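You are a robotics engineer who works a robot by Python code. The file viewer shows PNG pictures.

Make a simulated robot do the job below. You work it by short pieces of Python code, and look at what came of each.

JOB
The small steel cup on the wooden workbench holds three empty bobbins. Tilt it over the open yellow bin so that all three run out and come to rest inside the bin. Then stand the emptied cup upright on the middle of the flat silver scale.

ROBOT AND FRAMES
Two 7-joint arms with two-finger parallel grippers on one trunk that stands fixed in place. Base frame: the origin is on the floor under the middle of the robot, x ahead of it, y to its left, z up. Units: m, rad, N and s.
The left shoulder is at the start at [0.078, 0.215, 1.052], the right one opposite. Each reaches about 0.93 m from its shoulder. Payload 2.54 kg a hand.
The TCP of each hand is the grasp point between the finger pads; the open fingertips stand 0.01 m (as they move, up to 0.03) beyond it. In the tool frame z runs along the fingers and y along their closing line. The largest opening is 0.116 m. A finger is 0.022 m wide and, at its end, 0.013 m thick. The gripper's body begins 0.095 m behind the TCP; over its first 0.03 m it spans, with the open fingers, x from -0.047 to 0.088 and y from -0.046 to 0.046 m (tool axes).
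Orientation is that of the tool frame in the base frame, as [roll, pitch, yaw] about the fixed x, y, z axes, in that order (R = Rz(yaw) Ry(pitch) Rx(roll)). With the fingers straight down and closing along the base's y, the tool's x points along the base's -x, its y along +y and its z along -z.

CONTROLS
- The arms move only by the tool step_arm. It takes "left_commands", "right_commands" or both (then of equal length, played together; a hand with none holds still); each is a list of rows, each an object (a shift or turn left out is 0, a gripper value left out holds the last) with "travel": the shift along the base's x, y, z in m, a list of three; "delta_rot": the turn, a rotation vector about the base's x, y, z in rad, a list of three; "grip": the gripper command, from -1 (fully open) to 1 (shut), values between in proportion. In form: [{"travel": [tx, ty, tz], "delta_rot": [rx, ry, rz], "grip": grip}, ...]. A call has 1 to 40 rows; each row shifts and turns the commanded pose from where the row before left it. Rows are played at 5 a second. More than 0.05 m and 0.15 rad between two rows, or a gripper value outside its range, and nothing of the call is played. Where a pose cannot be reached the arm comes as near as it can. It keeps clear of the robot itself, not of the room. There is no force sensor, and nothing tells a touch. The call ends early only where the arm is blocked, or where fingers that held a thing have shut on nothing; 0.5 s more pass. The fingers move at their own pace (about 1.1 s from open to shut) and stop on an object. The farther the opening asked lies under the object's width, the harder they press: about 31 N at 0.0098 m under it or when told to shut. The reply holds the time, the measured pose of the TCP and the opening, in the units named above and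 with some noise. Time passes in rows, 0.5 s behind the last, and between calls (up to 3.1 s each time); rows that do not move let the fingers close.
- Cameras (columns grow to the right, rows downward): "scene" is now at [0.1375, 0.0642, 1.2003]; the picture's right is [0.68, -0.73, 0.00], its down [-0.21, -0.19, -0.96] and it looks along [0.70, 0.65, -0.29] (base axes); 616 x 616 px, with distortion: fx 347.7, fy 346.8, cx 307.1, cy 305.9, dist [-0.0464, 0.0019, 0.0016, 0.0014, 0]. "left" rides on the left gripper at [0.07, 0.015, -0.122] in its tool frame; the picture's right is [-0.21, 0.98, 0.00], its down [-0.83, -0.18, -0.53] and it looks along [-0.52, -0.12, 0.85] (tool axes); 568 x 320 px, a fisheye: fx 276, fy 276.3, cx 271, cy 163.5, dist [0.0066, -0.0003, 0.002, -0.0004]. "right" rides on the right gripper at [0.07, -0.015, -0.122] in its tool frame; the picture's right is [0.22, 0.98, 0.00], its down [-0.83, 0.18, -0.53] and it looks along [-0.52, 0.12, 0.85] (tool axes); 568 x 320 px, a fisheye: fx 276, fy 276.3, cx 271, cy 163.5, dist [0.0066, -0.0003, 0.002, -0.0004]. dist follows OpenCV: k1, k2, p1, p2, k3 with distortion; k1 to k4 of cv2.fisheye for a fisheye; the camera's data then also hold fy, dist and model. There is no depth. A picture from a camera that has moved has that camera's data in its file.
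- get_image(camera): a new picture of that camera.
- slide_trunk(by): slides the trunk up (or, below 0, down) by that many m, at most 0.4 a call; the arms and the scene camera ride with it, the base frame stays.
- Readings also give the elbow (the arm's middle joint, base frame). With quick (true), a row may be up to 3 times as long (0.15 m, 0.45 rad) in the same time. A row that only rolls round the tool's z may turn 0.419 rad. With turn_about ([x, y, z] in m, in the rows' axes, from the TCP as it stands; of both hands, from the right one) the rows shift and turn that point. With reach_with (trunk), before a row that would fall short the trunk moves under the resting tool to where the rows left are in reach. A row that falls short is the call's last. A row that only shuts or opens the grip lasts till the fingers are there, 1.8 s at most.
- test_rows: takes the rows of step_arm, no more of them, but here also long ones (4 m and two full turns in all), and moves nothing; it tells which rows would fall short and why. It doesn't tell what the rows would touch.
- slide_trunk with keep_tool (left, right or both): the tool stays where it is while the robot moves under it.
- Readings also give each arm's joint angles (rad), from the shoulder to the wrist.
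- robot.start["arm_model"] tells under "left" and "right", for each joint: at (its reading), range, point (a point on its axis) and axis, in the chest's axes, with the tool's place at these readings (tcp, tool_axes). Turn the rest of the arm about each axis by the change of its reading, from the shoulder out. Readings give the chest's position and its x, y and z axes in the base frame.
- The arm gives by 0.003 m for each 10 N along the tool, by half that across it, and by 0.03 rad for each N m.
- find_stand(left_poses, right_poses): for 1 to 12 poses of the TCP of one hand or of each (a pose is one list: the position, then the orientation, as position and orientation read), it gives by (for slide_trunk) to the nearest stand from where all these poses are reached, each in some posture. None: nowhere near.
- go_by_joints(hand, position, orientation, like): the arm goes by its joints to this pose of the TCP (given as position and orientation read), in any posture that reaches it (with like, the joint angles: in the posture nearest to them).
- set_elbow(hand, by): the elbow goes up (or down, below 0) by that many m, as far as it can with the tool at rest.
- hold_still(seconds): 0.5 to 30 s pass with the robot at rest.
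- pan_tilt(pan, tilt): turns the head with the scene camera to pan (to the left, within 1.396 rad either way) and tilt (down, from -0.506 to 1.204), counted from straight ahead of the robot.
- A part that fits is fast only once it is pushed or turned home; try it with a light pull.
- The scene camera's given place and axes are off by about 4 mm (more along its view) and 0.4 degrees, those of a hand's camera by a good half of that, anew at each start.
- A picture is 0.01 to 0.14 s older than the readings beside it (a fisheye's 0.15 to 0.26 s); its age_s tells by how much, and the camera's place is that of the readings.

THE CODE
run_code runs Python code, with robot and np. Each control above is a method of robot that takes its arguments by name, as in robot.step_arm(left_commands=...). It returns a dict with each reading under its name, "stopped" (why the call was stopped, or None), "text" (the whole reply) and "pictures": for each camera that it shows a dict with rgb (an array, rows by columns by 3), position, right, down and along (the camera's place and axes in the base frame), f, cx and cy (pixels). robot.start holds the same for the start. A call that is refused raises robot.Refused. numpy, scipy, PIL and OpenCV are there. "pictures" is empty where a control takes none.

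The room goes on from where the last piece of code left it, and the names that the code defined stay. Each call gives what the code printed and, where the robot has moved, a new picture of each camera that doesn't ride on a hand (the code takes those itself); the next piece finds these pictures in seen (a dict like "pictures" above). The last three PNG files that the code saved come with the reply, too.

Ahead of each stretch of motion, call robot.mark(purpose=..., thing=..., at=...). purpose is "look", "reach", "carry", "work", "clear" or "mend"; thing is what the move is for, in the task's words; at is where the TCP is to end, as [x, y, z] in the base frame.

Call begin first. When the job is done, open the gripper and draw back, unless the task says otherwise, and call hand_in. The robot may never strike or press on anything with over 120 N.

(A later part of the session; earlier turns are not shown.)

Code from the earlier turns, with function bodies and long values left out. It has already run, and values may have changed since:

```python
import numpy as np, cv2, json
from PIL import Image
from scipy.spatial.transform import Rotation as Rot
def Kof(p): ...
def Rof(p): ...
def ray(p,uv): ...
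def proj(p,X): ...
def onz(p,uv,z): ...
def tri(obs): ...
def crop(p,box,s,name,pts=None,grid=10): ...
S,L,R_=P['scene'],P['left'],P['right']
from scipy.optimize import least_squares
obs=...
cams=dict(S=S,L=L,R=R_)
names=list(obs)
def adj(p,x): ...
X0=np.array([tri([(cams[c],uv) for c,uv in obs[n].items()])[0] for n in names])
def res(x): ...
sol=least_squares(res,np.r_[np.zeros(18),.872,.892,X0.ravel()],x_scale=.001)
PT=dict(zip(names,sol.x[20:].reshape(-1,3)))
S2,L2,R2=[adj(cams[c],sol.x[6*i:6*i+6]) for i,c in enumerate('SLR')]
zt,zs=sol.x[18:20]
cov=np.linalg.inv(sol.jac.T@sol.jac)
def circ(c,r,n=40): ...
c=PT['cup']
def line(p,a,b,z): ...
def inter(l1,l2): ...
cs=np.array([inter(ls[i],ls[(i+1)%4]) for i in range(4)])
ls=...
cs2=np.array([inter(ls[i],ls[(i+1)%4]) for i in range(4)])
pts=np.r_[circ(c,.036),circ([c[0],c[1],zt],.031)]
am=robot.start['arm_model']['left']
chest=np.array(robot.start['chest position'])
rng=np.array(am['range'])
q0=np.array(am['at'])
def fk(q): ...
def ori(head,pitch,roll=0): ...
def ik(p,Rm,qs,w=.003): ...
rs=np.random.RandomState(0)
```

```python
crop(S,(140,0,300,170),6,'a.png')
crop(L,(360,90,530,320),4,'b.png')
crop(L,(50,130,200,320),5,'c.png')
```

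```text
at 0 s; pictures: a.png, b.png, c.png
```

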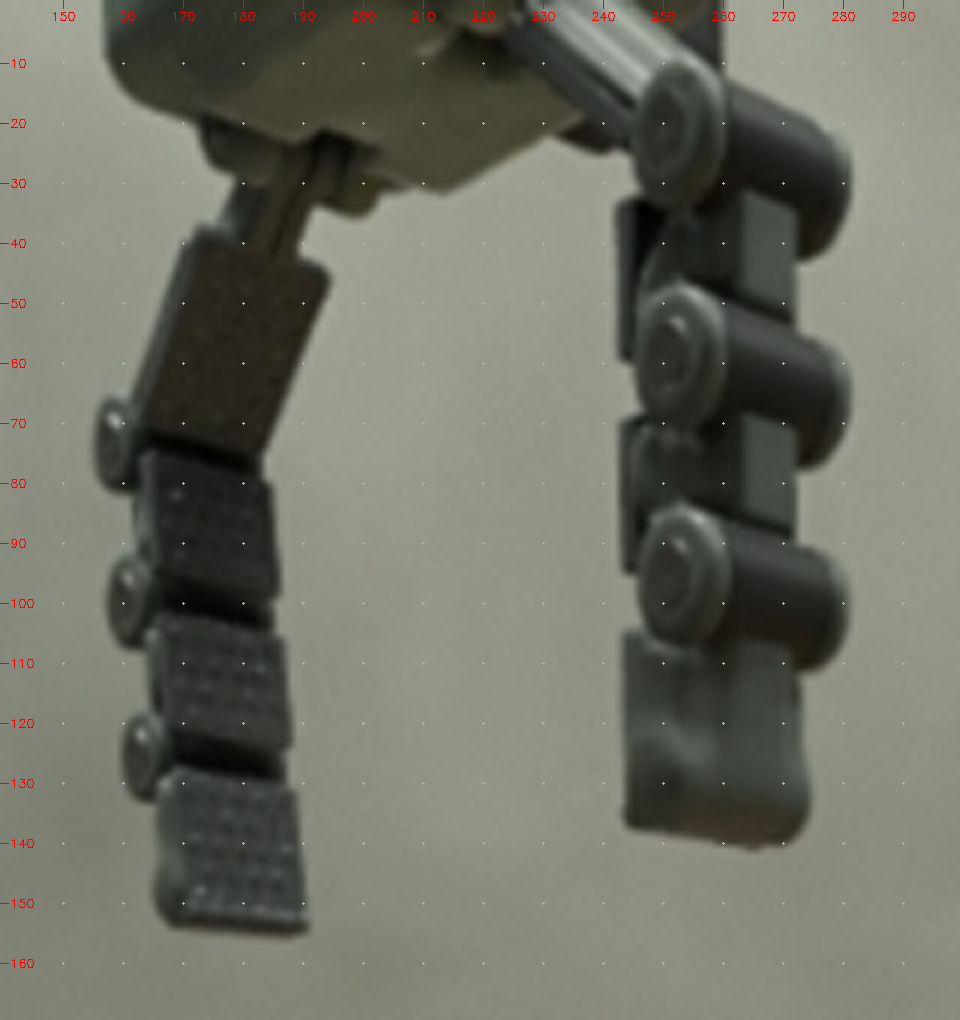

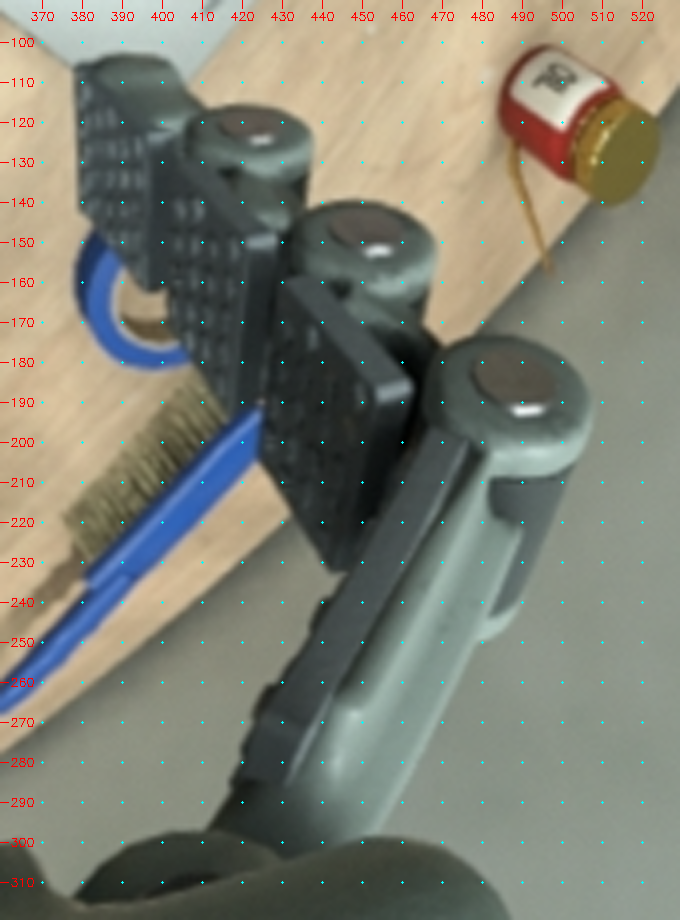

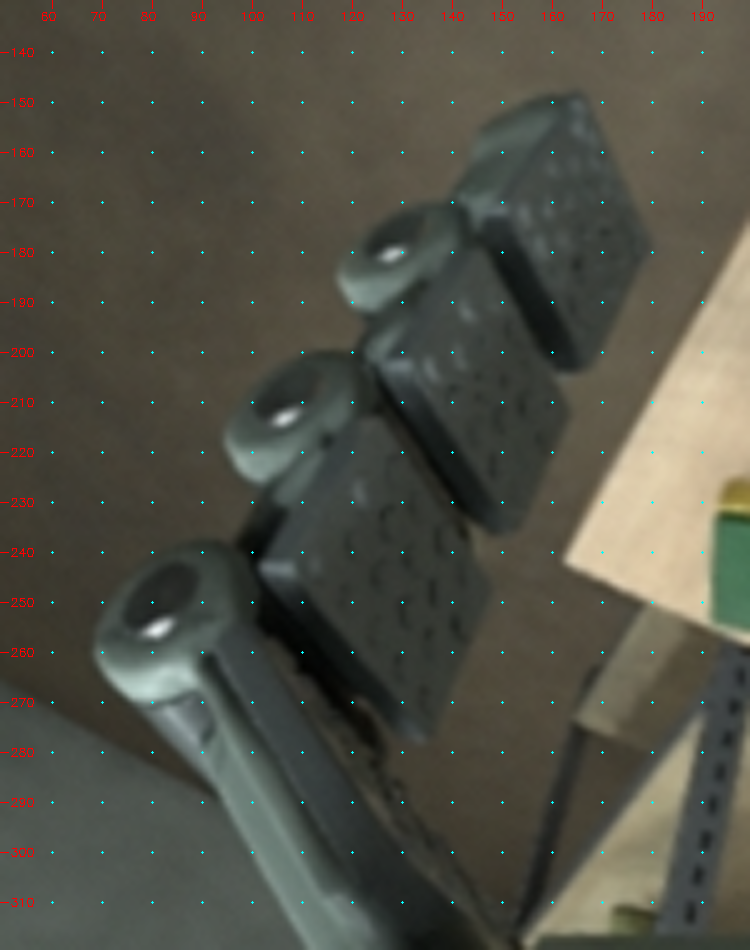

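```python
p0=np.array(robot.start['left_position']);R0=Rot.from_euler('xyz',robot.start['left_orientation']).as_matrix()
for n,a,b in [('tip+',(168,153.5),(378.5,106)),('k3+',(162.5,126),(421,121)),('k2+',(160,100),(451,147)),('k1+',(158,74),(488,185)),('k3-',(250.5,96),(128,177)),('k2-',(250,58),(106,209)),('k1-',(249.5,21),(82,249)),('tip-',(243.5,137),(165.5,148))]:
    X,e=tri([(S2,a),(L2,b)]);print(n,((X-p0)@R0).round(4),e)
from scipy.spatial.transform import Slerp
def seg(pa,Ra,pb,Rb,n):
    rv=Rot.from_matrix(Rb@Ra.T).as_rotvec()
    return [(np.array(pa)+(np.array(pb)-pa)*s,Rot.from_rotvec(rv*s).as_matrix()@Ra) for s in np.arange(1,n+1)/n]
def sim(keys,q=None,verbose=True):
    q=q0.copy() if q is None else q
    for (pa,Ra),(pb,Rb) in zip(keys,keys[1:]):
        em=0;dm=0
        for p,Rm in seg(pa,Ra,pb,Rb,12):
            qn,e=ik(p,Rm,q);em=max(em,e);dm=max(dm,abs(qn-q).max());q=qn
        if verbose: print(q.round(2),'elb',fk(q)[2][3].round(2),'err %.4f step %.2f'%(em,dm))
    return q
def rows_of(keys):
    return [dict(travel=(np.array(pb)-pa).tolist(),delta_rot=Rot.from_matrix(Rb@Ra.T).as_rotvec().tolist()) for (pa,Ra),(pb,Rb) in zip(keys,keys[1:])]
G=np.array([.3507,.7604,.912]);Rg=ori(62,28)
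keys=[(p0,R0),(G-Rg[:,2]*.1+[0,0,.02],Rg),(G,Rg),(G+[0,0,.1],Rg),(np.array([.72,.345,1.08]),ori(-10,28)),(np.array([.72,.345,1.05]),ori(-10,15,-140)),(np.array([.72,.345,1.08]),ori(-10,28)),(np.array([.384,.555,1.0]),ori(45,28)),(np.array([.384,.555,.93]),ori(45,28))]
sim(keys)
print(robot.test_rows(left_commands=rows_of(keys))['text'])
```

```text
tip+ [0.0129 0.0613 0.0117] [[2.4, -0.5], [1.4, -4.2]]
k3+ [ 0.0128  0.0722 -0.0153] [[0.7, -0.1], [0.5, -1.5]]
k2+ [ 0.0126  0.0737 -0.0397] [[0.7, -0.1], [0.6, -1.6]]
k1+ [ 0.0119  0.075  -0.0638] [[0.8, -0.2], [1.0, -2.3]]
k3- [ 0.0136 -0.0703 -0.0162] [[1.3, -1.6], [1.5, -2.4]]
k2- [ 0.0137 -0.0703 -0.0413] [[0.9, -1.6], [1.7, -2.1]]
k1- [ 0.0136 -0.0701 -0.0651] [[0.5, -1.7], [1.9, -1.9]]
tip- [ 0.012  -0.0584  0.0107] [[1.1, -0.9], [0.9, -1.7]]
[ 0.86  2.39 -1.16  2.31  0.64 -0.93 -1.41] elb [-0.1   0.47  1.22] err 0.0000 step 0.24
[ 0.84  2.14 -1.29  2.01  0.46 -0.84 -1.36] elb [-0.05  0.52  1.17] err 0.0000 step 0.03
[ 0.77  2.28 -1.03  1.99  0.8  -0.83 -1.61] elb [-0.06  0.49  1.21] err 0.0000 step 0.03
[-0.47  2.23  0.43  1.69  1.63 -0.35 -2.57] elb [0.2  0.49 1.24] err 0.0001 step 0.26
[-0.45  2.37  0.12  1.82  2.67  0.29 -1.07] elb [0.21 0.46 1.27] err 0.0001 step 0.19
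[-0.45  2.27  0.37  1.69  1.68 -0.31 -2.58] elb [0.2  0.48 1.25] err 0.0001 step 0.18
[ 0.76  2.34 -0.87  2.5   0.72 -0.96 -1.43] elb [-0.07  0.48  1.23] err 0.0001 step 0.29
[ 0.76  2.2  -1.1   2.51  0.4  -1.03 -1.26] elb [-0.05  0.51  1.2 ] err 0.0007 step 0.03
every row is in reach
at 0 s; pictures: scene
```

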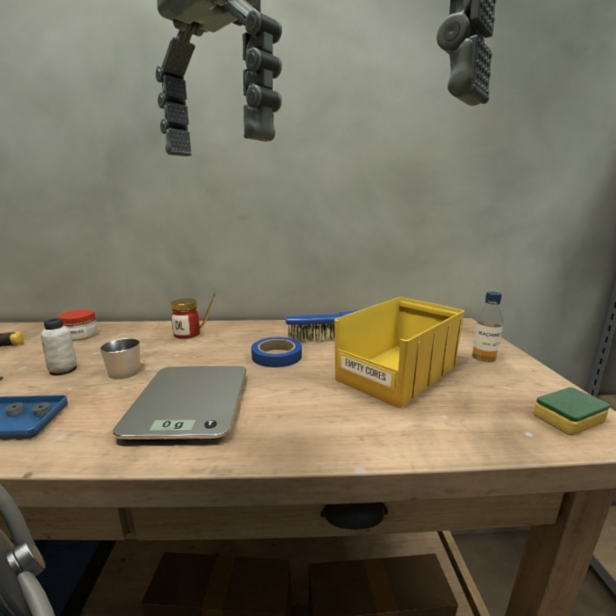

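```python
def pose(r): return np.array(r['left_position']),Rot.from_euler('xyz',r['left_orientation']).as_matrix()
def ease(n,a=.3):
    t=(np.arange(n)+.5)/n; v=np.sin(np.pi/2*np.clip(np.minimum(t,1-t)/a,0,1)); return np.cumsum(v)/v.sum()
def bez(cp,s):
    cp=[np.array(c,float) for c in cp]
    while len(cp)>1: cp=[a+(b-a)*s for a,b in zip(cp,cp[1:])]
    return cp[0]
def slerp(Ra,Rb,s): return Rot.from_rotvec(Rot.from_matrix(Rb@Ra.T).as_rotvec()*s).as_matrix()@Ra
def mkrows(keys,grip=None):
    rows=rows_of(keys)
    if grip is not None:
        for r in rows: r['grip']=float(grip)
    print(len(rows),'rows; max',max(np.linalg.norm(r['travel']) for r in rows).round(3),max(np.linalg.norm(r['delta_rot']) for r in rows).round(3))
    return rows
def show(r):
    print({k:r[k] for k in ['t','stopped','left_position','left_orientation','left_opening','left_joint angles','left_elbow','chest position']})
def snap(c,name,s=2):
    p=robot.get_image(camera=c)['pictures'][c]
    Image.fromarray(cv2.resize(p['rgb'],None,fx=s,fy=s,interpolation=cv2.INTER_CUBIC)).save(name); return p
G=np.array([.3507,.7604,.910]);Rg=ori(62,26)
pre=G-Rg[:,2]*.085+[0,0,.012]
keys=[(p0,R0)]+[(bez([p0,[.34,.56,1.24],pre-Rg[:,2]*.04+[0,0,.06],pre],s),slerp(R0,Rg,s)) for s in ease(22)]
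q=q0.copy()
for p,Rm in keys[1:]:
    q,e=ik(p,Rm,q)
print(q.round(2),e)
rows=mkrows(keys,-.76)
t=robot.test_rows(left_commands=rows)['text'];print(t)
if 'every row' in t:
    robot.mark(purpose='reach',thing='small steel cup',at=G.tolist())
    r=robot.step_arm(left_commands=rows);show(r);print(pre)
    L3=snap('left','a.png');S3=snap('scene','b.png')
```

```text
[ 0.79  2.35 -1.21  2.29  0.48 -0.92 -1.26] 2.8511831468300046e-06
22 rows; max 0.032 0.13
every row is in reach
{'t': 4.8, 'stopped': None, 'left_position': [0.3133, 0.693, 0.9594], 'left_orientation': [-3.135, -1.112, 1.073], 'left_opening': 0.1019, 'left_joint angles': [0.815, 2.354, -1.211, 2.285, 0.501, -0.918, -1.295], 'left_elbow': [-0.0864, 0.4758, 1.2182], 'chest position': [0.0479, -0.0002, 1.0532]}
[0.31483355 0.69294502 0.95926155]
at 5 s; pictures: scene, a.png, b.png
```

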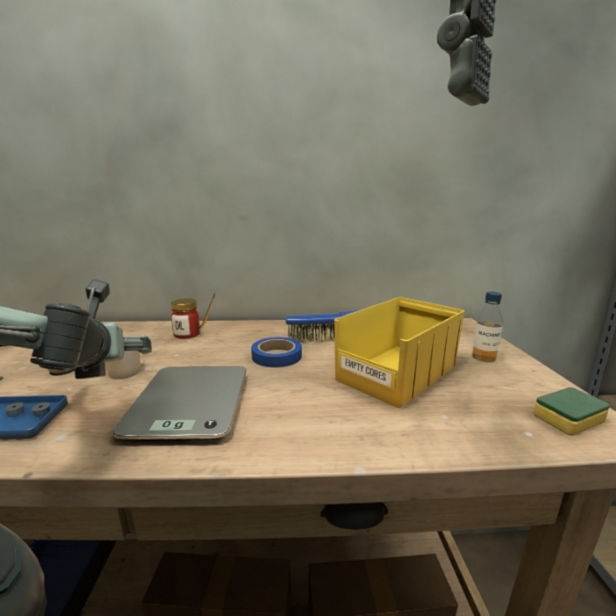

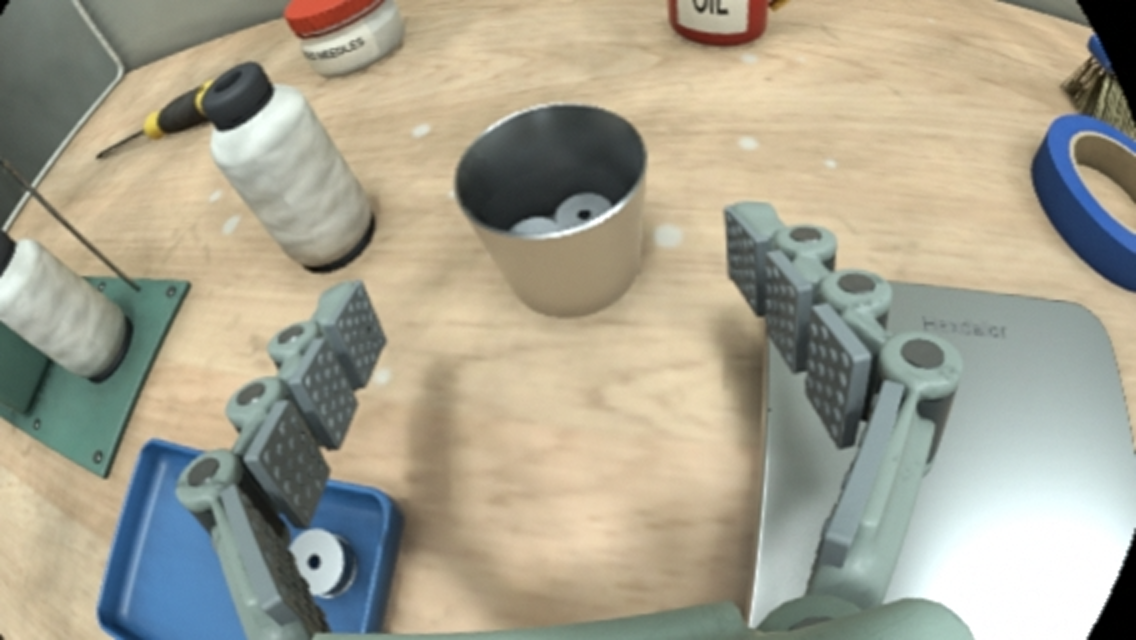

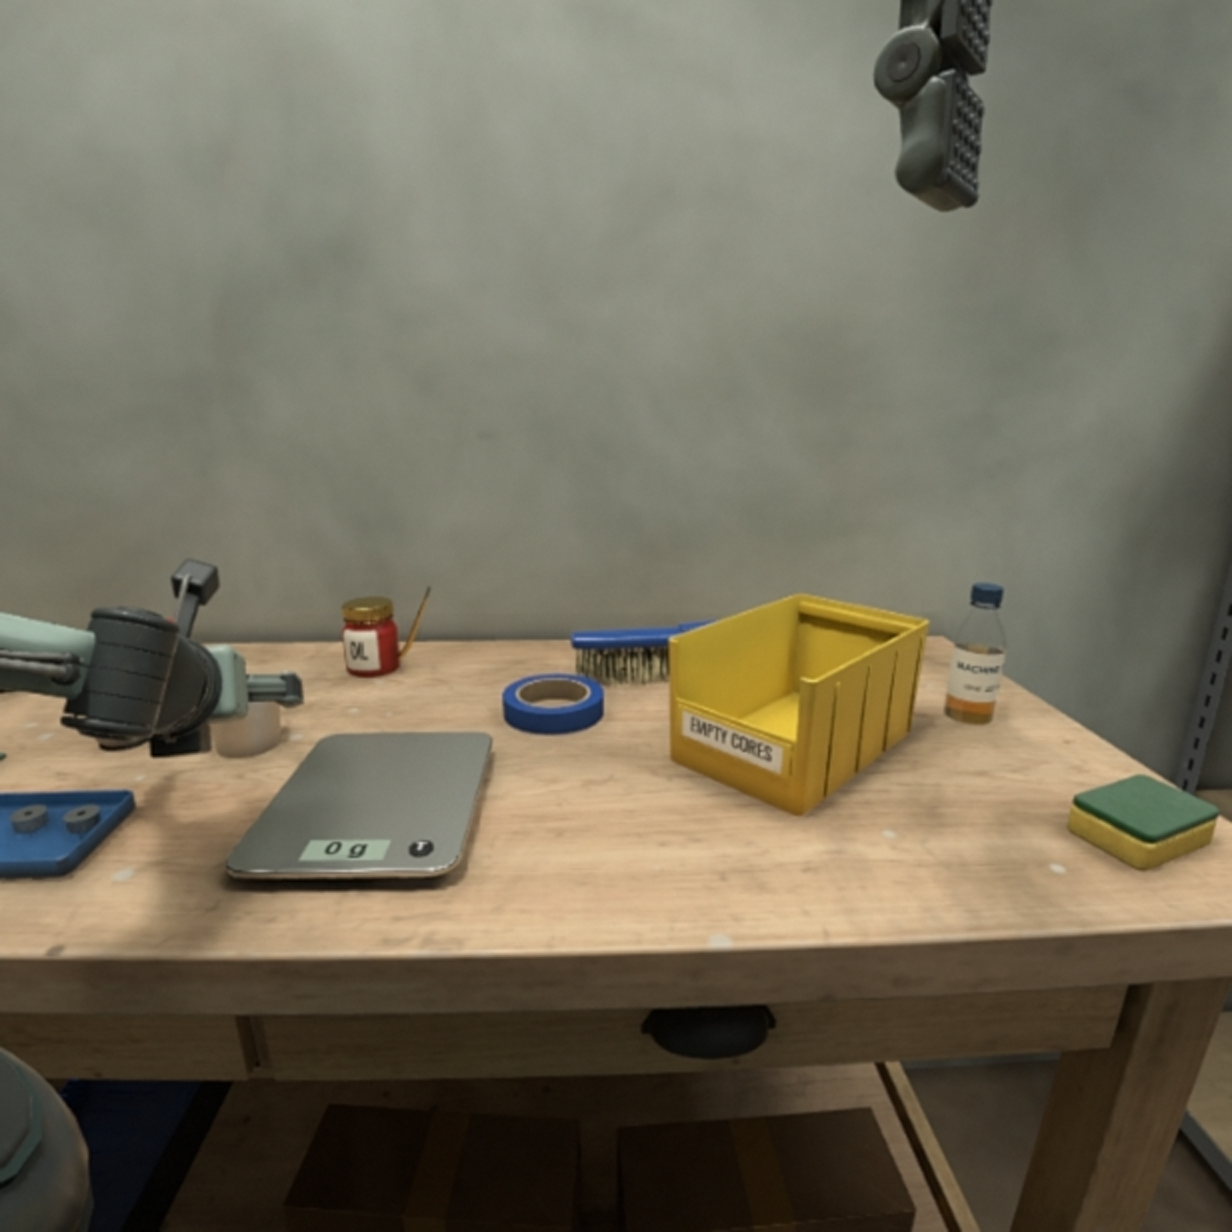

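```python
p1,R1=pose(r)
for uv in [(75,378),(104,375),(88,281),(108,283),(100,301),(50,374)]:
    o,d=ray(S2,uv);o=(o-p1)@R1;d=d@R1
    print(uv,[ (o+d*(z-o[2])/d[2]).round(3).tolist() for z in (-.12,-.14,-.16,-.18,-.235)])
pts=np.r_[circ(c,.0365),circ([c[0],c[1],zt],.030),[PT['s1'],PT['s2'],PT['s3']]]
crop(L3,(200,40,390,170),6,'a.png',proj(L3,pts))
crop(S3,(0,270,170,400),7,'b.png')
```

```text
(75, 378) [[-0.047, -0.022, -0.12], [-0.047, -0.016, -0.14], [-0.048, -0.01, -0.16], [-0.049, -0.005, -0.18], [-0.05, 0.012, -0.235]]
(104, 375) [[-0.048, 0.015, -0.12], [-0.048, 0.02, -0.14], [-0.049, 0.024, -0.16], [-0.05, 0.029, -0.18], [-0.051, 0.041, -0.235]]
(88, 281) [[0.093, -0.0, -0.12], [0.087, 0.005, -0.14], [0.082, 0.01, -0.16], [0.076, 0.015, -0.18], [0.061, 0.029, -0.235]]
(108, 283) [[0.088, 0.027, -0.12], [0.083, 0.031, -0.14], [0.077, 0.035, -0.16], [0.072, 0.039, -0.18], [0.057, 0.051, -0.235]]
(100, 301) [[0.061, 0.015, -0.12], [0.057, 0.019, -0.14], [0.052, 0.024, -0.16], [0.048, 0.029, -0.18], [0.036, 0.041, -0.235]]
(50, 374) [[-0.037, -0.053, -0.12], [-0.038, -0.046, -0.14], [-0.039, -0.039, -0.16], [-0.04, -0.032, -0.18], [-0.043, -0.013, -0.235]]
at 5 s; pictures: a.png, b.png
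```

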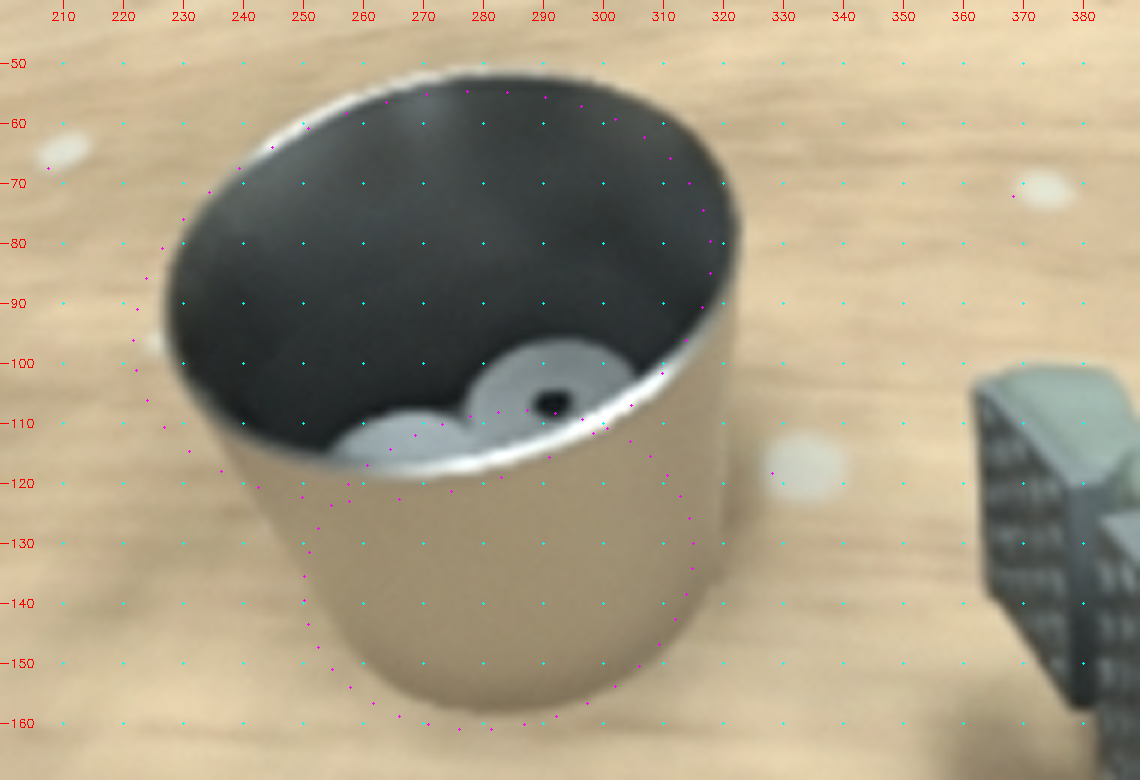

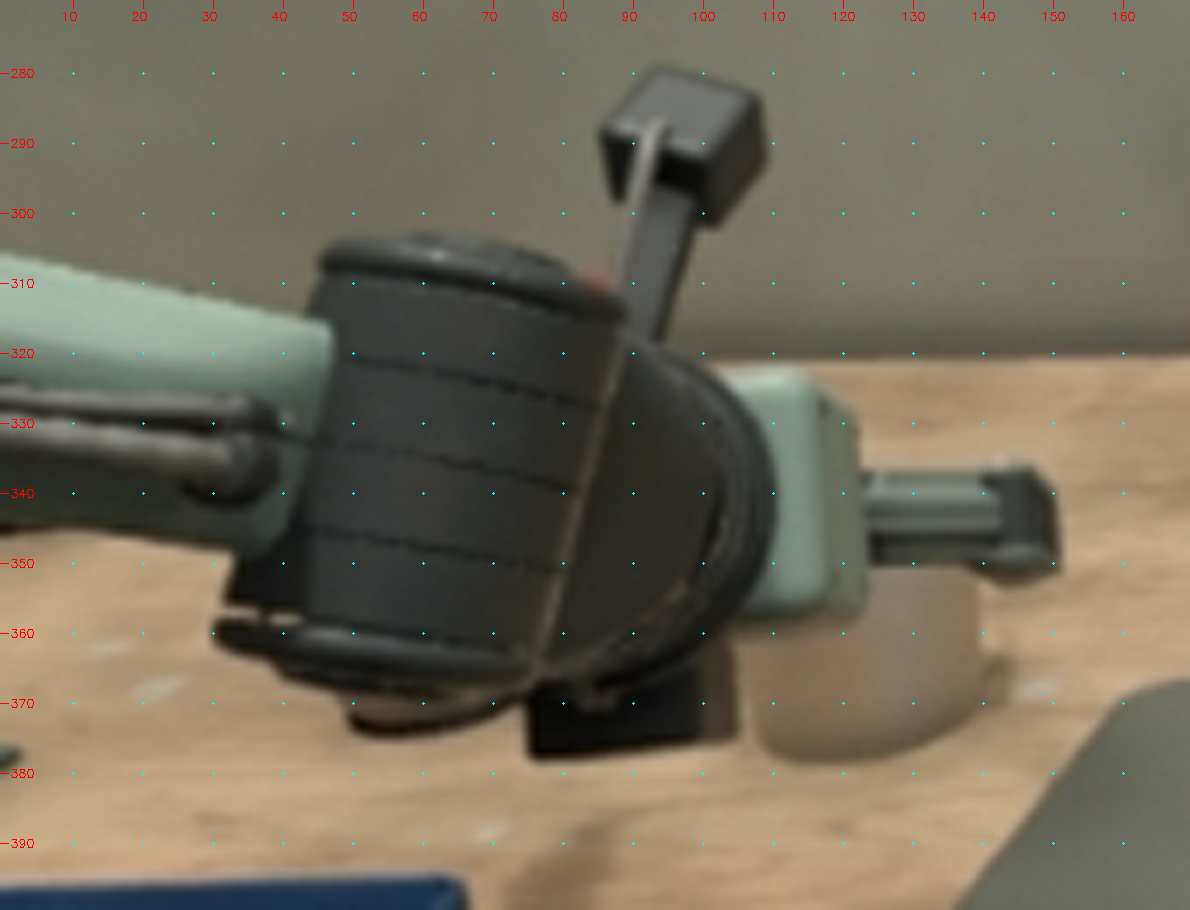

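```python
obs['s1']['M']=(333.5,117.4);obs['s2']['M']=(373.7,71.2);obs['s3']['M']=(210.2,64.6)
obs['s7']=dict(S=(194,356.5),L=(452.3,96.8),M=(415,81.3))
obs['s8']=dict(S=(69.5,388.3),M=(190,188))
cams['M']=L3;names=list(obs)
rimM=[(227,92),(230,78),(240,66.8),(260,55),(283,51),(300,53),(315,62),(323,77),(320,93),(310,104.5),(290,115),(270,118.8),(250,117),(232,106)]
def adjc(p,x):
    M=Rof(p);return adj(p,np.r_[M@x[:3],M@x[3:]])
fing=[((162.5,126),(421,121),(250.5,96),(128,177)),((160,100),(451,147),(250,58),(106,209)),((158,74),(488,185),(249.5,21),(82,249))]
X0=np.array([tri([(cams[c_],uv) for c_,uv in obs[n].items()])[0] for n in names])
def camsof(x): return dict(S=adjc(S,x[:6]),L=adjc(L,x[6:12]),R=adjc(R_,x[12:18]),M=adjc(L3,x[6:12]+x[21:27]))
def res(x):
    r=[];cs=camsof(x)
    for i in range(3):
        k=1 if i==0 else .6
        r+=list(x[6*i:6*i+3]/(.003*k))+list(x[6*i+3:6*i+6]/(.005*k))
    r+=list(x[21:24]/.0007)+list(x[24:27]/.002)
    X=x[32:].reshape(-1,3)
    for n,Xi in zip(names,X):
        for c_,uv in obs[n].items(): r+=list((proj(cs[c_],Xi)[0]-uv)/.5)
        if n[0]=='s': r.append((Xi[2]-x[18])/.0003)
        if n[0]=='d': r.append((Xi[2]-x[19])/.0003)
        if n=='cup': r+=[(np.linalg.norm(onz(cs['M'],uv,Xi[2])-Xi)-x[20])/.0006 for uv in rimM]
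    for f,z in zip(fing,x[29:32]):
        for sg,a,b in [(1,f[0],f[1]),(-1,f[2],f[3])]:
            Xi=p0+R0@[x[27],sg*x[28],z]
            r+=list((proj(cs['S'],Xi)[0]-a)/1.2)+list((proj(cs['L'],Xi)[0]-b)/1.5)
    return np.array(r)
sol=least_squares(res,np.r_[np.zeros(18),.875,.894,.0365,np.zeros(6),.013,.071,-.016,-.04,-.065,X0.ravel()],x_scale=.001)
x=sol.x;print(sol.cost,x[:18].reshape(3,6).round(4),x[18:32].round(4))
PT=dict(zip(names,x[32:].reshape(-1,3)))
for n in names: print(n,PT[n].round(4))
cs_=camsof(x);S2,L2,R2,M2=[cs_[k] for k in 'SLRM'];zt,zs=x[18:20];calL=x[6:12].copy();calS=x[:6].copy()
ls=[line(S2,(114,428),(158,371),zs),line(S2,(170,366.5),(238,365.5),zs),line(S2,(245,372),(229,427),zs),line(S2,(215,435.5),(122,436),zs)]
cs=np.array([inter(ls[i],ls[(i+1)%4]) for i in range(4)]);print(cs,cs.mean(0))
ls=[line(R2,(489,90),(496.3,148),zs),line(R2,(493,155),(454,179),zs),line(R2,(446.5,176),(432.5,120),zs),line(R2,(436,110),(480,84),zs)]
cs2=np.array([inter(ls[i],ls[(i+1)%4]) for i in range(4)]);print(cs2.mean(0))
c=PT['cup']
pts=np.r_[circ(c,x[20]),circ([c[0],c[1],zt],.029),[PT['s1'],PT['s2'],PT['s3']]]
crop(M2,(200,40,390,170),6,'a.png',proj(M2,pts))
# knuckles now (opening .102)
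for uv in [(403,116.5),(427.5,141),(460.5,175.5),(146,167),(126,196.5),(101.5,233.5)]:
    o,d=ray(M2,uv);o=(o-p1)@R1;d=d@R1;print((o+d*(x[27]-o[0])/d[0]).round(4))
```

```text
37.229022539334785 [[ 0.005  -0.0045 -0.0027  0.0058  0.0043 -0.0035]
 [ 0.0004  0.0001  0.0011  0.0002 -0.0001 -0.0017]
 [ 0.001   0.002   0.0012 -0.0016 -0.0008  0.0036]] [ 8.811e-01  8.992e-01  3.540e-02 -3.000e-04  2.000e-04  1.000e-04
 -8.000e-04 -0.000e+00 -1.800e-03  1.180e-02  7.130e-02 -1.710e-02
 -4.180e-02 -6.570e-02]
button [0.3645 0.4554 0.9   ]
d1 [0.3129 0.5235 0.8993]
d2 [0.3549 0.4813 0.8993]
d3 [0.3388 0.465  0.8991]
d4 [0.2965 0.5071 0.8992]
s1 [0.3941 0.7399 0.8812]
s2 [0.468  0.7592 0.8811]
s3 [0.3427 0.9032 0.8811]
s4 [0.6851 0.1088 0.8811]
s5 [0.4548 0.2549 0.8811]
s6 [0.6444 0.2218 0.8811]
cup [0.3527 0.7549 0.9421]
bFR [0.6132 0.2828 1.0051]
bFL [0.6178 0.4301 1.0048]
bBR [0.8391 0.2753 1.0072]
bBL [0.8452 0.422  1.007 ]
bFRb [0.6172 0.2858 0.8823]
bFLb [0.6205 0.426  0.8826]
lab [0.6104 0.3043 0.9181]
bBLi [0.846  0.4161 0.8861]
botcap [0.9204 0.2446 1.0321]
s7 [0.491  0.7213 0.8811]
s8 [0.2551 0.7627 0.8811]
[[0.40185261 0.68856907]
 [0.52215078 0.57057461]
 [0.36587655 0.41657629]
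 [0.24988101 0.53400706]] [0.38494024 0.55243176]
[0.38620603 0.5523654 ]
[ 0.0118  0.0658 -0.0078]
[ 0.0118  0.0661 -0.0323]
[ 0.0118  0.0669 -0.0566]
[ 0.0118 -0.0627 -0.0094]
[ 0.0118 -0.0635 -0.0334]
[ 0.0118 -0.065  -0.0565]
at 5 s; pictures: a.png
```

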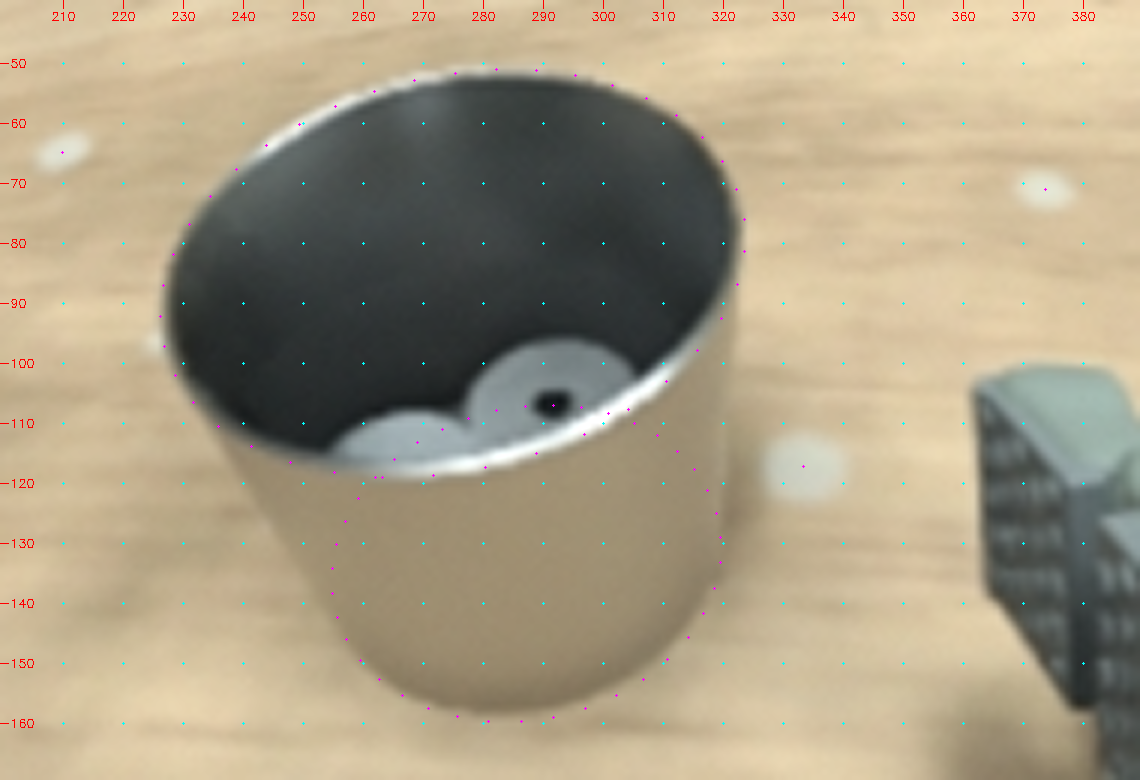

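```python
G=np.array([c[0],c[1],.914])-.013*Rg[:,2]
keys=[(p1,R1)]+[(bez([p1,G-Rg[:,2]*.03,G],s),slerp(R1,Rg,s)) for s in ease(7,.45)]
rows=mkrows(keys,-.76)+[dict(grip=-.76),dict(grip=1.)]
robot.mark(purpose='reach',thing='small steel cup',at=G.tolist())
r=robot.step_arm(left_commands=rows);show(r);print(G)
L4=snap('left','a.png');S4=snap('scene','b.png')
```

```text
7 rows; max 0.016 0.001
{'t': 8.0, 'stopped': None, 'left_position': [0.3495, 0.7475, 0.9192], 'left_orientation': [3.139, -1.12, 1.088], 'left_opening': 0.068, 'left_joint angles': [0.801, 2.164, -1.265, 2.072, 0.405, -0.887, -1.272], 'left_elbow': [-0.0454, 0.5141, 1.1819], 'chest position': [0.0479, -0.0002, 1.053]}
[0.34723089 0.74457358 0.91969882]
at 8 s; pictures: scene, a.png, b.png
```

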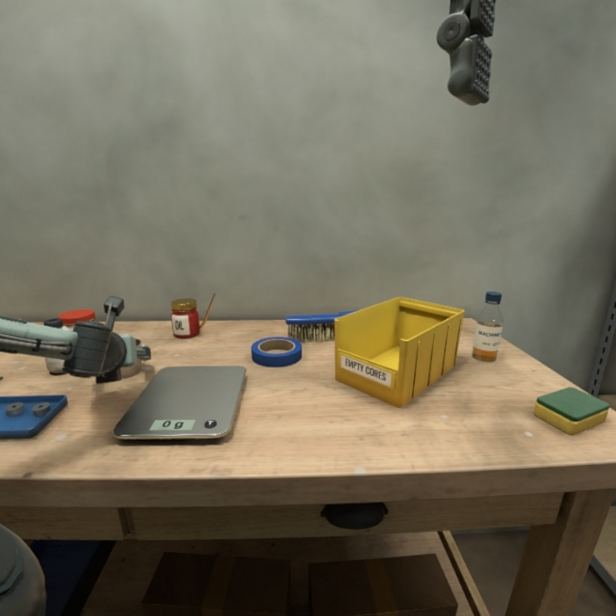

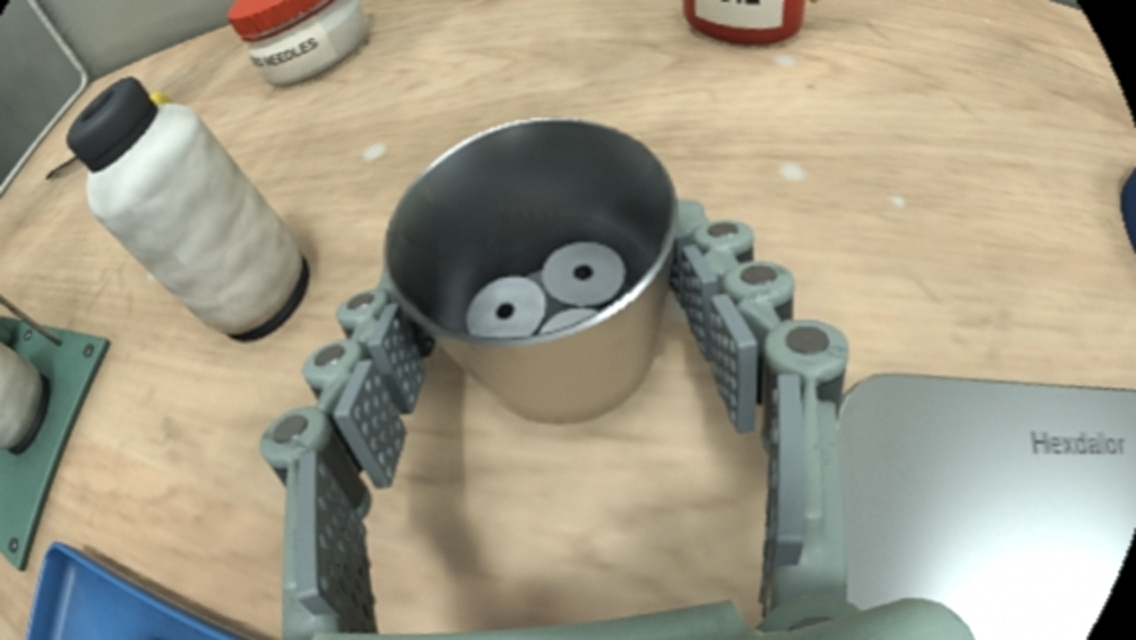

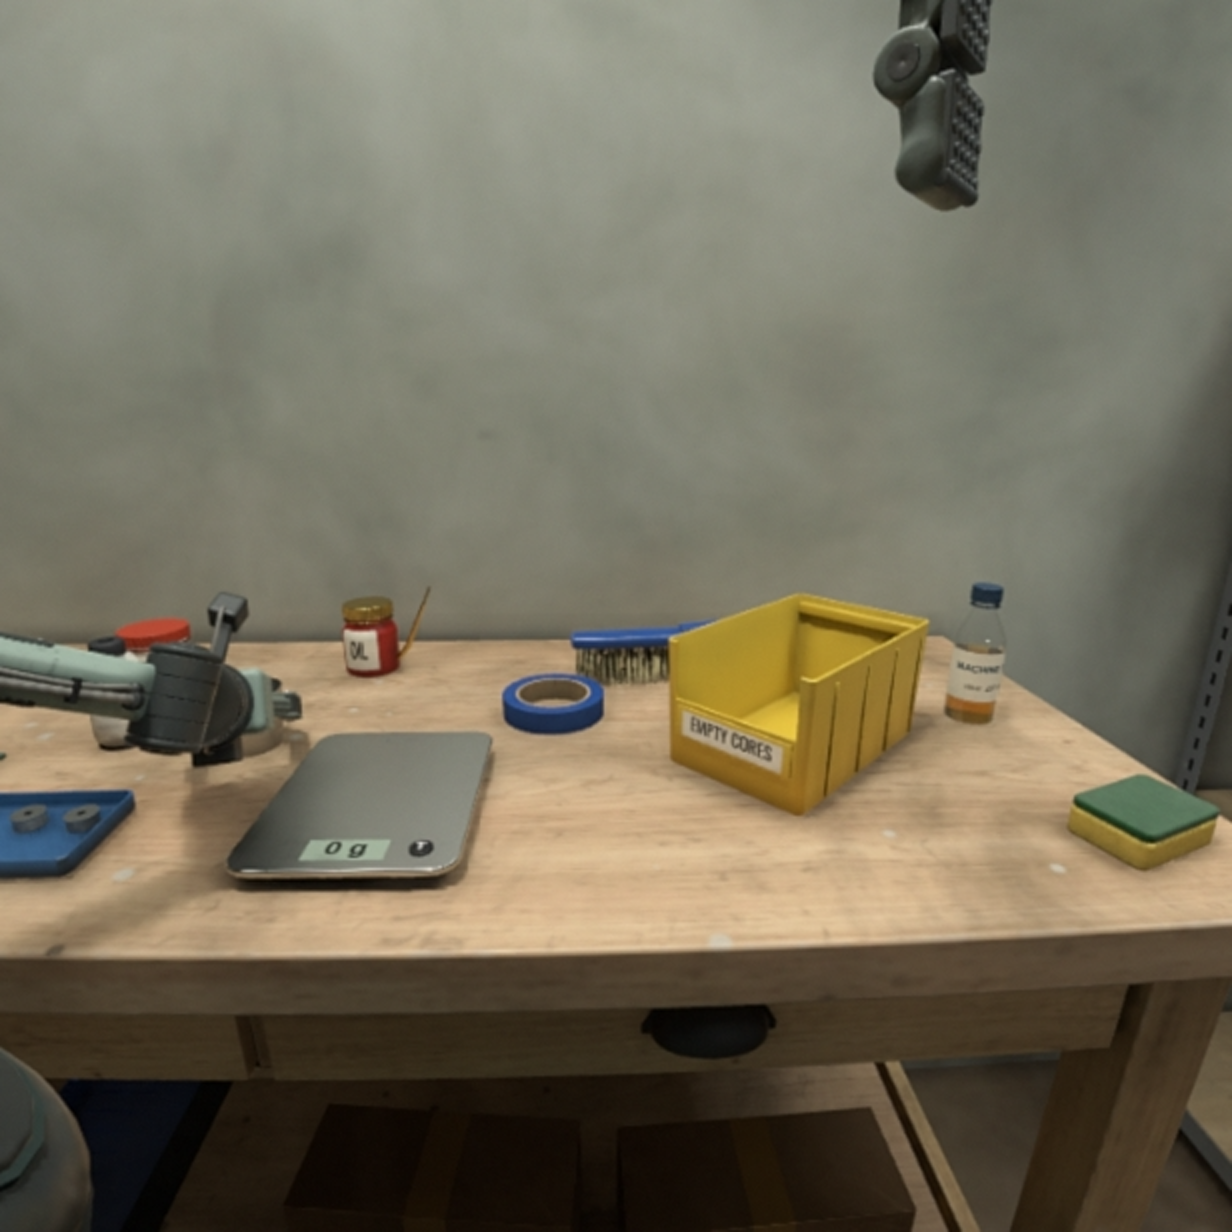

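```python
p2,R2t=pose(r); M4=adjc(L4,calL)
pts=np.r_[circ(c,.0354),circ([c[0],c[1],zt+.002],.029),[PT['s1'],PT['s2'],PT['s3'],PT['s7']]]
crop(M4,(170,45,370,225),6,'a.png',proj(M4,pts))
print(proj(M4,[PT['s2'],PT['s3'],PT['s7']]), 'seen (396,85.5),(186.5,76),(448.5,100.5)')
```

```text
[[395.91134808  87.61835913]
 [187.03222267  76.22873777]
 [448.77128969 102.46179426]] seen (396,85.5),(186.5,76),(448.5,100.5)
at 8 s; pictures: a.png
```

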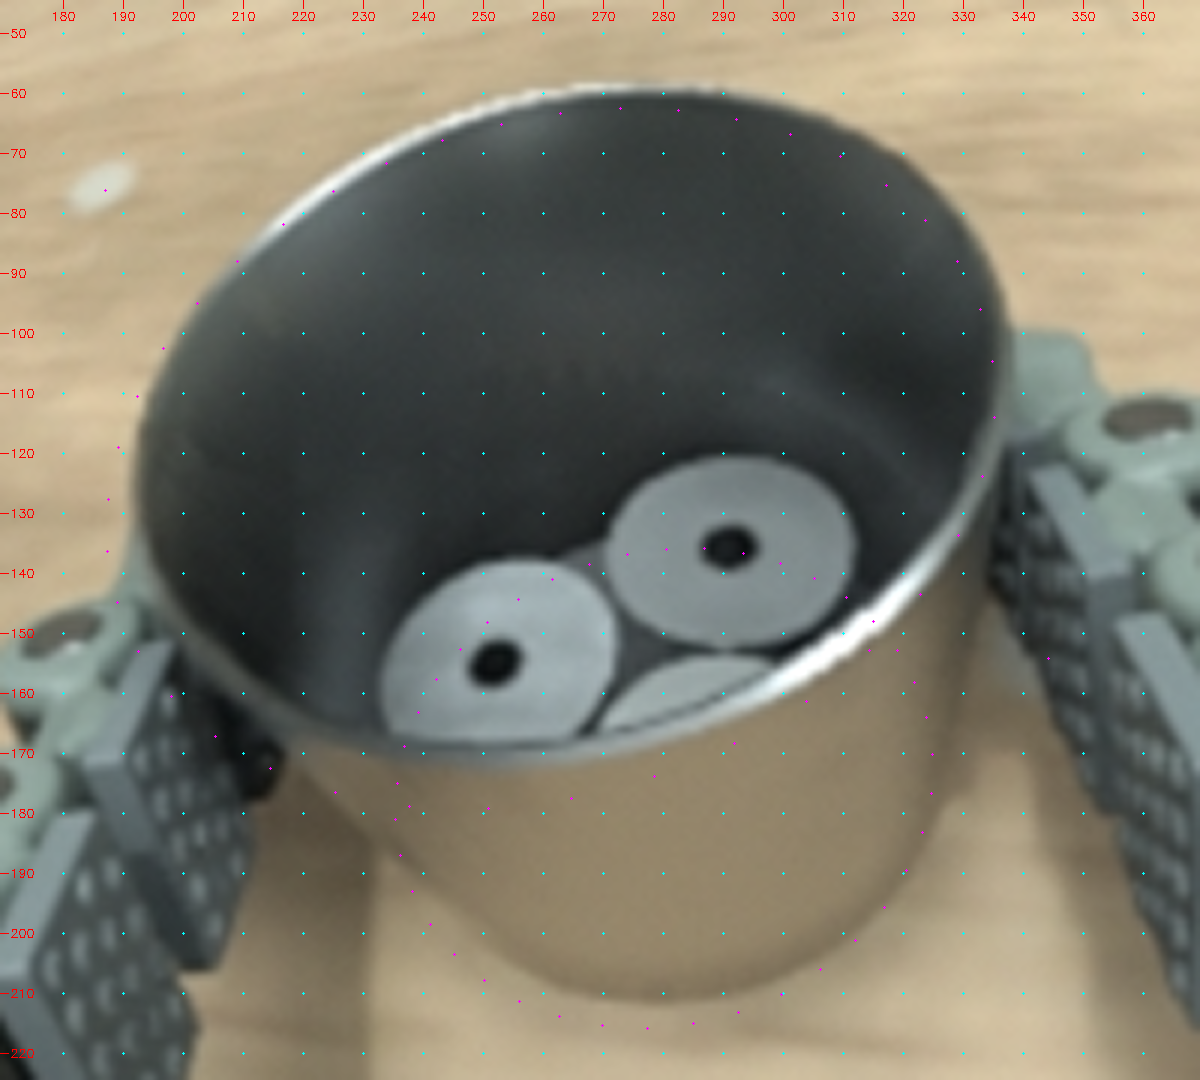

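```python
rim4=[(192,124),(195,109),(210,87),(230,71.5),(250,62),(275,58),(300,61),(320,70.5),(333,86),(338,105),(335,125),(324,144),(305,159),(280,169),(255,173),(230,171.5),(210,162),(197,147)]
def fitrim(M,uvs,pp,Rt,rad=.0354):
    rs_=[ray(M,uv) for uv in uvs]; rs_=[((o-pp)@Rt,d@Rt) for o,d in rs_]
    a0=np.array([np.cos(.45),0,-np.sin(.45)])
    def ax(x): return Rot.from_rotvec([0,x[3],x[4]]).as_matrix()@a0
    def f(x):
        a=ax(x);return [np.linalg.norm(o+d*((x[:3]-o)@a)/(d@a)-x[:3])-rad for o,d in rs_]
    s=least_squares(f,[.025,0,0,0,0],x_scale=[.001]*3+[.02]*2);return s.x[:3],ax(s.x),np.abs(s.fun).max()
rc,ca,e=fitrim(M4,rim4,p2,R2t);print(rc,ca,e,'world',p2+R2t@rc,R2t@ca)
ca=R2t[2].copy(); 
cw=least_squares(lambda x:[np.linalg.norm(onz(M4,uv,x[2])-x)-.0354 for uv in rim4],c).x;print(cw); rc=(cw-p2)@R2t;print(rc,ca)
def box(x0,x1,y0,y1,z0,z1,n=5): return np.array(np.meshgrid(np.linspace(x0,x1,n),np.linspace(y0,y1,n),np.linspace(z0,z1,n))).reshape(3,-1).T
parts=dict(f1=box(-.014,.014,.033,.057,-.1,.03,8),f2=box(-.014,.014,-.057,-.033,-.1,.03,8),body=box(-.03,.03,-.046,.046,-.17,-.09),under=box(-.05,0,-.025,.025,-.15,-.095),cam=box(.05,.093,-.003,.033,-.145,-.1),wrist=box(-.045,.045,-.045,.045,-.28,-.17),
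 cup=(np.r_[circ(cw,.036),circ([cw[0],cw[1],zt],.03)]-p2)@R2t)
def wall(a,b,z1): return np.array([[*(a[:2]+(b[:2]-a[:2])*s),z] for s in np.linspace(0,1,50) for z in np.linspace(.881,z1,25)])
FR,FL,BR,BL=[PT[k] for k in ['bFR','bFL','bBR','bBL']]
binp=np.r_[wall(FR,BR,1.007),wall(FL,BL,1.007),wall(BR,BL,1.007),wall(FR,FL,.947),wall(FR,FR+(FL-FR)*.1,1.007),wall(FL,FL+(FR-FL)*.1,1.007)]
from scipy.spatial import cKDTree
tree=cKDTree(binp); print('bin centre',(FR+FL+BR+BL)/4)
def clear(p,Rm):
    d={k:tree.query(p+v@Rm.T)[0].min() for k,v in parts.items()};k=min(d,key=d.get);return k,round(d[k],3)
def lip(p,Rm):
    a=Rm@ca;g=np.array([0,0,-1.]);d=g-a*(g@a);return p+Rm@rc+.0354*d/(np.linalg.norm(d)+1e-9)
def report(keys,q,every=2):
    for i,(p,Rm) in enumerate(keys):
        qn,e=ik(p,Rm,q);dq=abs(qn-q).max();q=qn;a=Rm@ca
        if i%every==0 or i==len(keys)-1: print(i,p.round(3),q.round(2),'dq%.2f e%.3f'%(dq,e),'tilt %.0f dir %.0f'%(np.degrees(np.arccos(np.clip(a[2],-1,1))),np.degrees(np.arctan2(a[1],a[0]))),'lip',lip(p,Rm).round(3),clear(p,Rm))
    return q
H=12
Rb=ori(H,25.8);B=np.array([.745,.345,1.075])
carry=[(p2,R2t)]+[(bez([p2,p2+[0,0,.16],[.56,.58,1.10],B],s),slerp(R2t,Rb,s*s*(2-s))) for s in ease(22)]
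qb=report(carry,np.array(r['left_joint angles']))
def pour(s): return B+np.array([.003,-.003,-.05])*s, ori(H,25.8-10.8*s,-146*s)
qe=report([pour(s) for s in np.linspace(0,1,21)],qb)
```

```text
[ 0.02511431  0.00158072 -0.00047934] [ 0.8897443  -0.00390479 -0.45644259] 0.0005452265317761884 world [0.35577677 0.75607252 0.94201603] [-0.01527167 -0.01817513  0.99971818]
[0.35563129 0.75534085 0.94303914]
[ 0.02572345  0.00179438 -0.00156864] [ 0.90010044  0.00112957 -0.43568098]
bin centre [0.72881997 0.35253115 1.00602141]
0 [0.35  0.748 0.919] [ 0.8   2.16 -1.27  2.07  0.4  -0.88 -1.27] dq0.01 e0.000 tilt 0 dir -92 lip [0.356 0.755 0.943] ('f1', np.float64(0.334))
2 [0.35  0.747 0.932] [ 0.79  2.18 -1.24  2.07  0.44 -0.88 -1.3 ] dq0.03 e0.000 tilt 0 dir -77 lip [0.364 0.721 0.956] ('f1', np.float64(0.333))
4 [0.356 0.742 0.964] [ 0.77  2.22 -1.14  2.08  0.55 -0.86 -1.38] dq0.06 e0.000 tilt 0 dir -77 lip [0.37  0.716 0.988] ('f1', np.float64(0.327))
6 [0.375 0.726 1.002] [ 0.74  2.26 -1.02  2.08  0.68 -0.84 -1.49] dq0.07 e0.000 tilt 0 dir -79 lip [0.389 0.699 1.026] ('f1', np.float64(0.308))
8 [0.408 0.698 1.034] [ 0.69  2.26 -0.87  2.08  0.79 -0.84 -1.59] dq0.07 e0.000 tilt 0 dir -81 lip [0.421 0.669 1.058] ('f1', np.float64(0.275))
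10 [0.452 0.658 1.058] [ 0.62  2.22 -0.7   2.08  0.88 -0.85 -1.68] dq0.09 e0.000 tilt 0 dir -84 lip [0.464 0.629 1.082] ('f1', np.float64(0.226))
12 [0.505 0.608 1.073] [ 0.5   2.14 -0.49  2.06  0.93 -0.87 -1.75] dq0.11 e0.000 tilt 0 dir -88 lip [0.515 0.578 1.097] ('f1', np.float64(0.163))
14 [0.564 0.55  1.082] [ 0.24  2.09 -0.19  2.02  0.96 -0.87 -1.78] dq0.16 e0.000 tilt 0 dir -92 lip [0.572 0.518 1.105] ('f1', np.float64(0.095))
16 [0.627 0.483 1.084] [-0.1   2.18  0.1   1.95  0.98 -0.78 -1.71] dq0.16 e0.000 tilt 0 dir -96 lip [0.634 0.45  1.108] ('cup', np.float64(0.047))
18 [0.687 0.415 1.081] [-0.35  2.32  0.28  1.84  1.   -0.68 -1.64] dq0.11 e0.000 tilt 0 dir -99 lip [0.692 0.381 1.105] ('cup', np.float64(0.036))
20 [0.73  0.364 1.077] [-0.5   2.43  0.39  1.75  1.01 -0.62 -1.6 ] dq0.06 e0.000 tilt 0 dir -101 lip [0.733 0.33  1.101] ('f2', np.float64(0.044))
22 [0.745 0.345 1.075] [-0.55  2.47  0.42  1.7   1.02 -0.6  -1.59] dq0.01 e0.000 tilt 0 dir -102 lip [0.748 0.311 1.099] ('f1', np.float64(0.045))
0 [0.745 0.345 1.075] [-0.55  2.47  0.42  1.7   1.02 -0.6  -1.59] dq0.00 e0.000 tilt 0 dir -102 lip [0.748 0.311 1.099] ('f1', np.float64(0.045))
2 [0.745 0.345 1.07 ] [-0.59  2.41  0.5   1.72  0.95 -0.66 -1.34] dq0.13 e0.000 tilt 13 dir 110 lip [0.742 0.384 1.086] ('f2', np.float64(0.037))
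4 [0.746 0.344 1.065] [-0.65  2.35  0.58  1.73  0.88 -0.72 -1.09] dq0.12 e0.000 tilt 26 dir 113 lip [0.739 0.386 1.071] ('f2', np.float64(0.035))
6 [0.746 0.344 1.06 ] [-0.71  2.3   0.66  1.75  0.81 -0.76 -0.84] dq0.12 e0.000 tilt 40 dir 116 lip [0.737 0.386 1.056] ('f2', np.float64(0.032))
8 [0.746 0.344 1.055] [-0.77  2.26  0.74  1.76  0.75 -0.8  -0.59] dq0.12 e0.000 tilt 53 dir 119 lip [0.736 0.384 1.041] ('f2', np.float64(0.038))
10 [0.746 0.344 1.05 ] [-0.84  2.22  0.81  1.77  0.69 -0.83 -0.34] dq0.12 e0.000 tilt 66 dir 122 lip [0.736 0.379 1.027] ('cup', np.float64(0.035))
12 [0.747 0.343 1.045] [-0.9   2.19  0.89  1.78  0.63 -0.86 -0.09] dq0.13 e0.000 tilt 80 dir 126 lip [0.737 0.373 1.013] ('body', np.float64(0.027))
14 [0.747 0.343 1.04 ] [-0.97  2.16  0.96  1.79  0.58 -0.89  0.16] dq0.13 e0.000 tilt 92 dir 130 lip [0.74  0.366 1.002] ('f2', np.float64(0.019))
16 [0.747 0.343 1.035] [-1.04  2.14  1.03  1.8   0.52 -0.91  0.41] dq0.13 e0.000 tilt 105 dir 136 lip [0.745 0.359 0.992] ('f2', np.float64(0.01))
18 [0.748 0.342 1.03 ] [-1.11  2.12  1.1   1.81  0.47 -0.92  0.67] dq0.13 e0.000 tilt 117 dir 143 lip [0.75  0.351 0.984] ('f2', np.float64(0.006))
20 [0.748 0.342 1.025] [-1.15  2.11  1.13  1.82  0.42 -0.93  0.94] dq0.15 e0.000 tilt 127 dir 153 lip [0.757 0.346 0.978] ('f2', np.float64(0.002))
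at 8 s; pictures: none, as the robot has not moved
```

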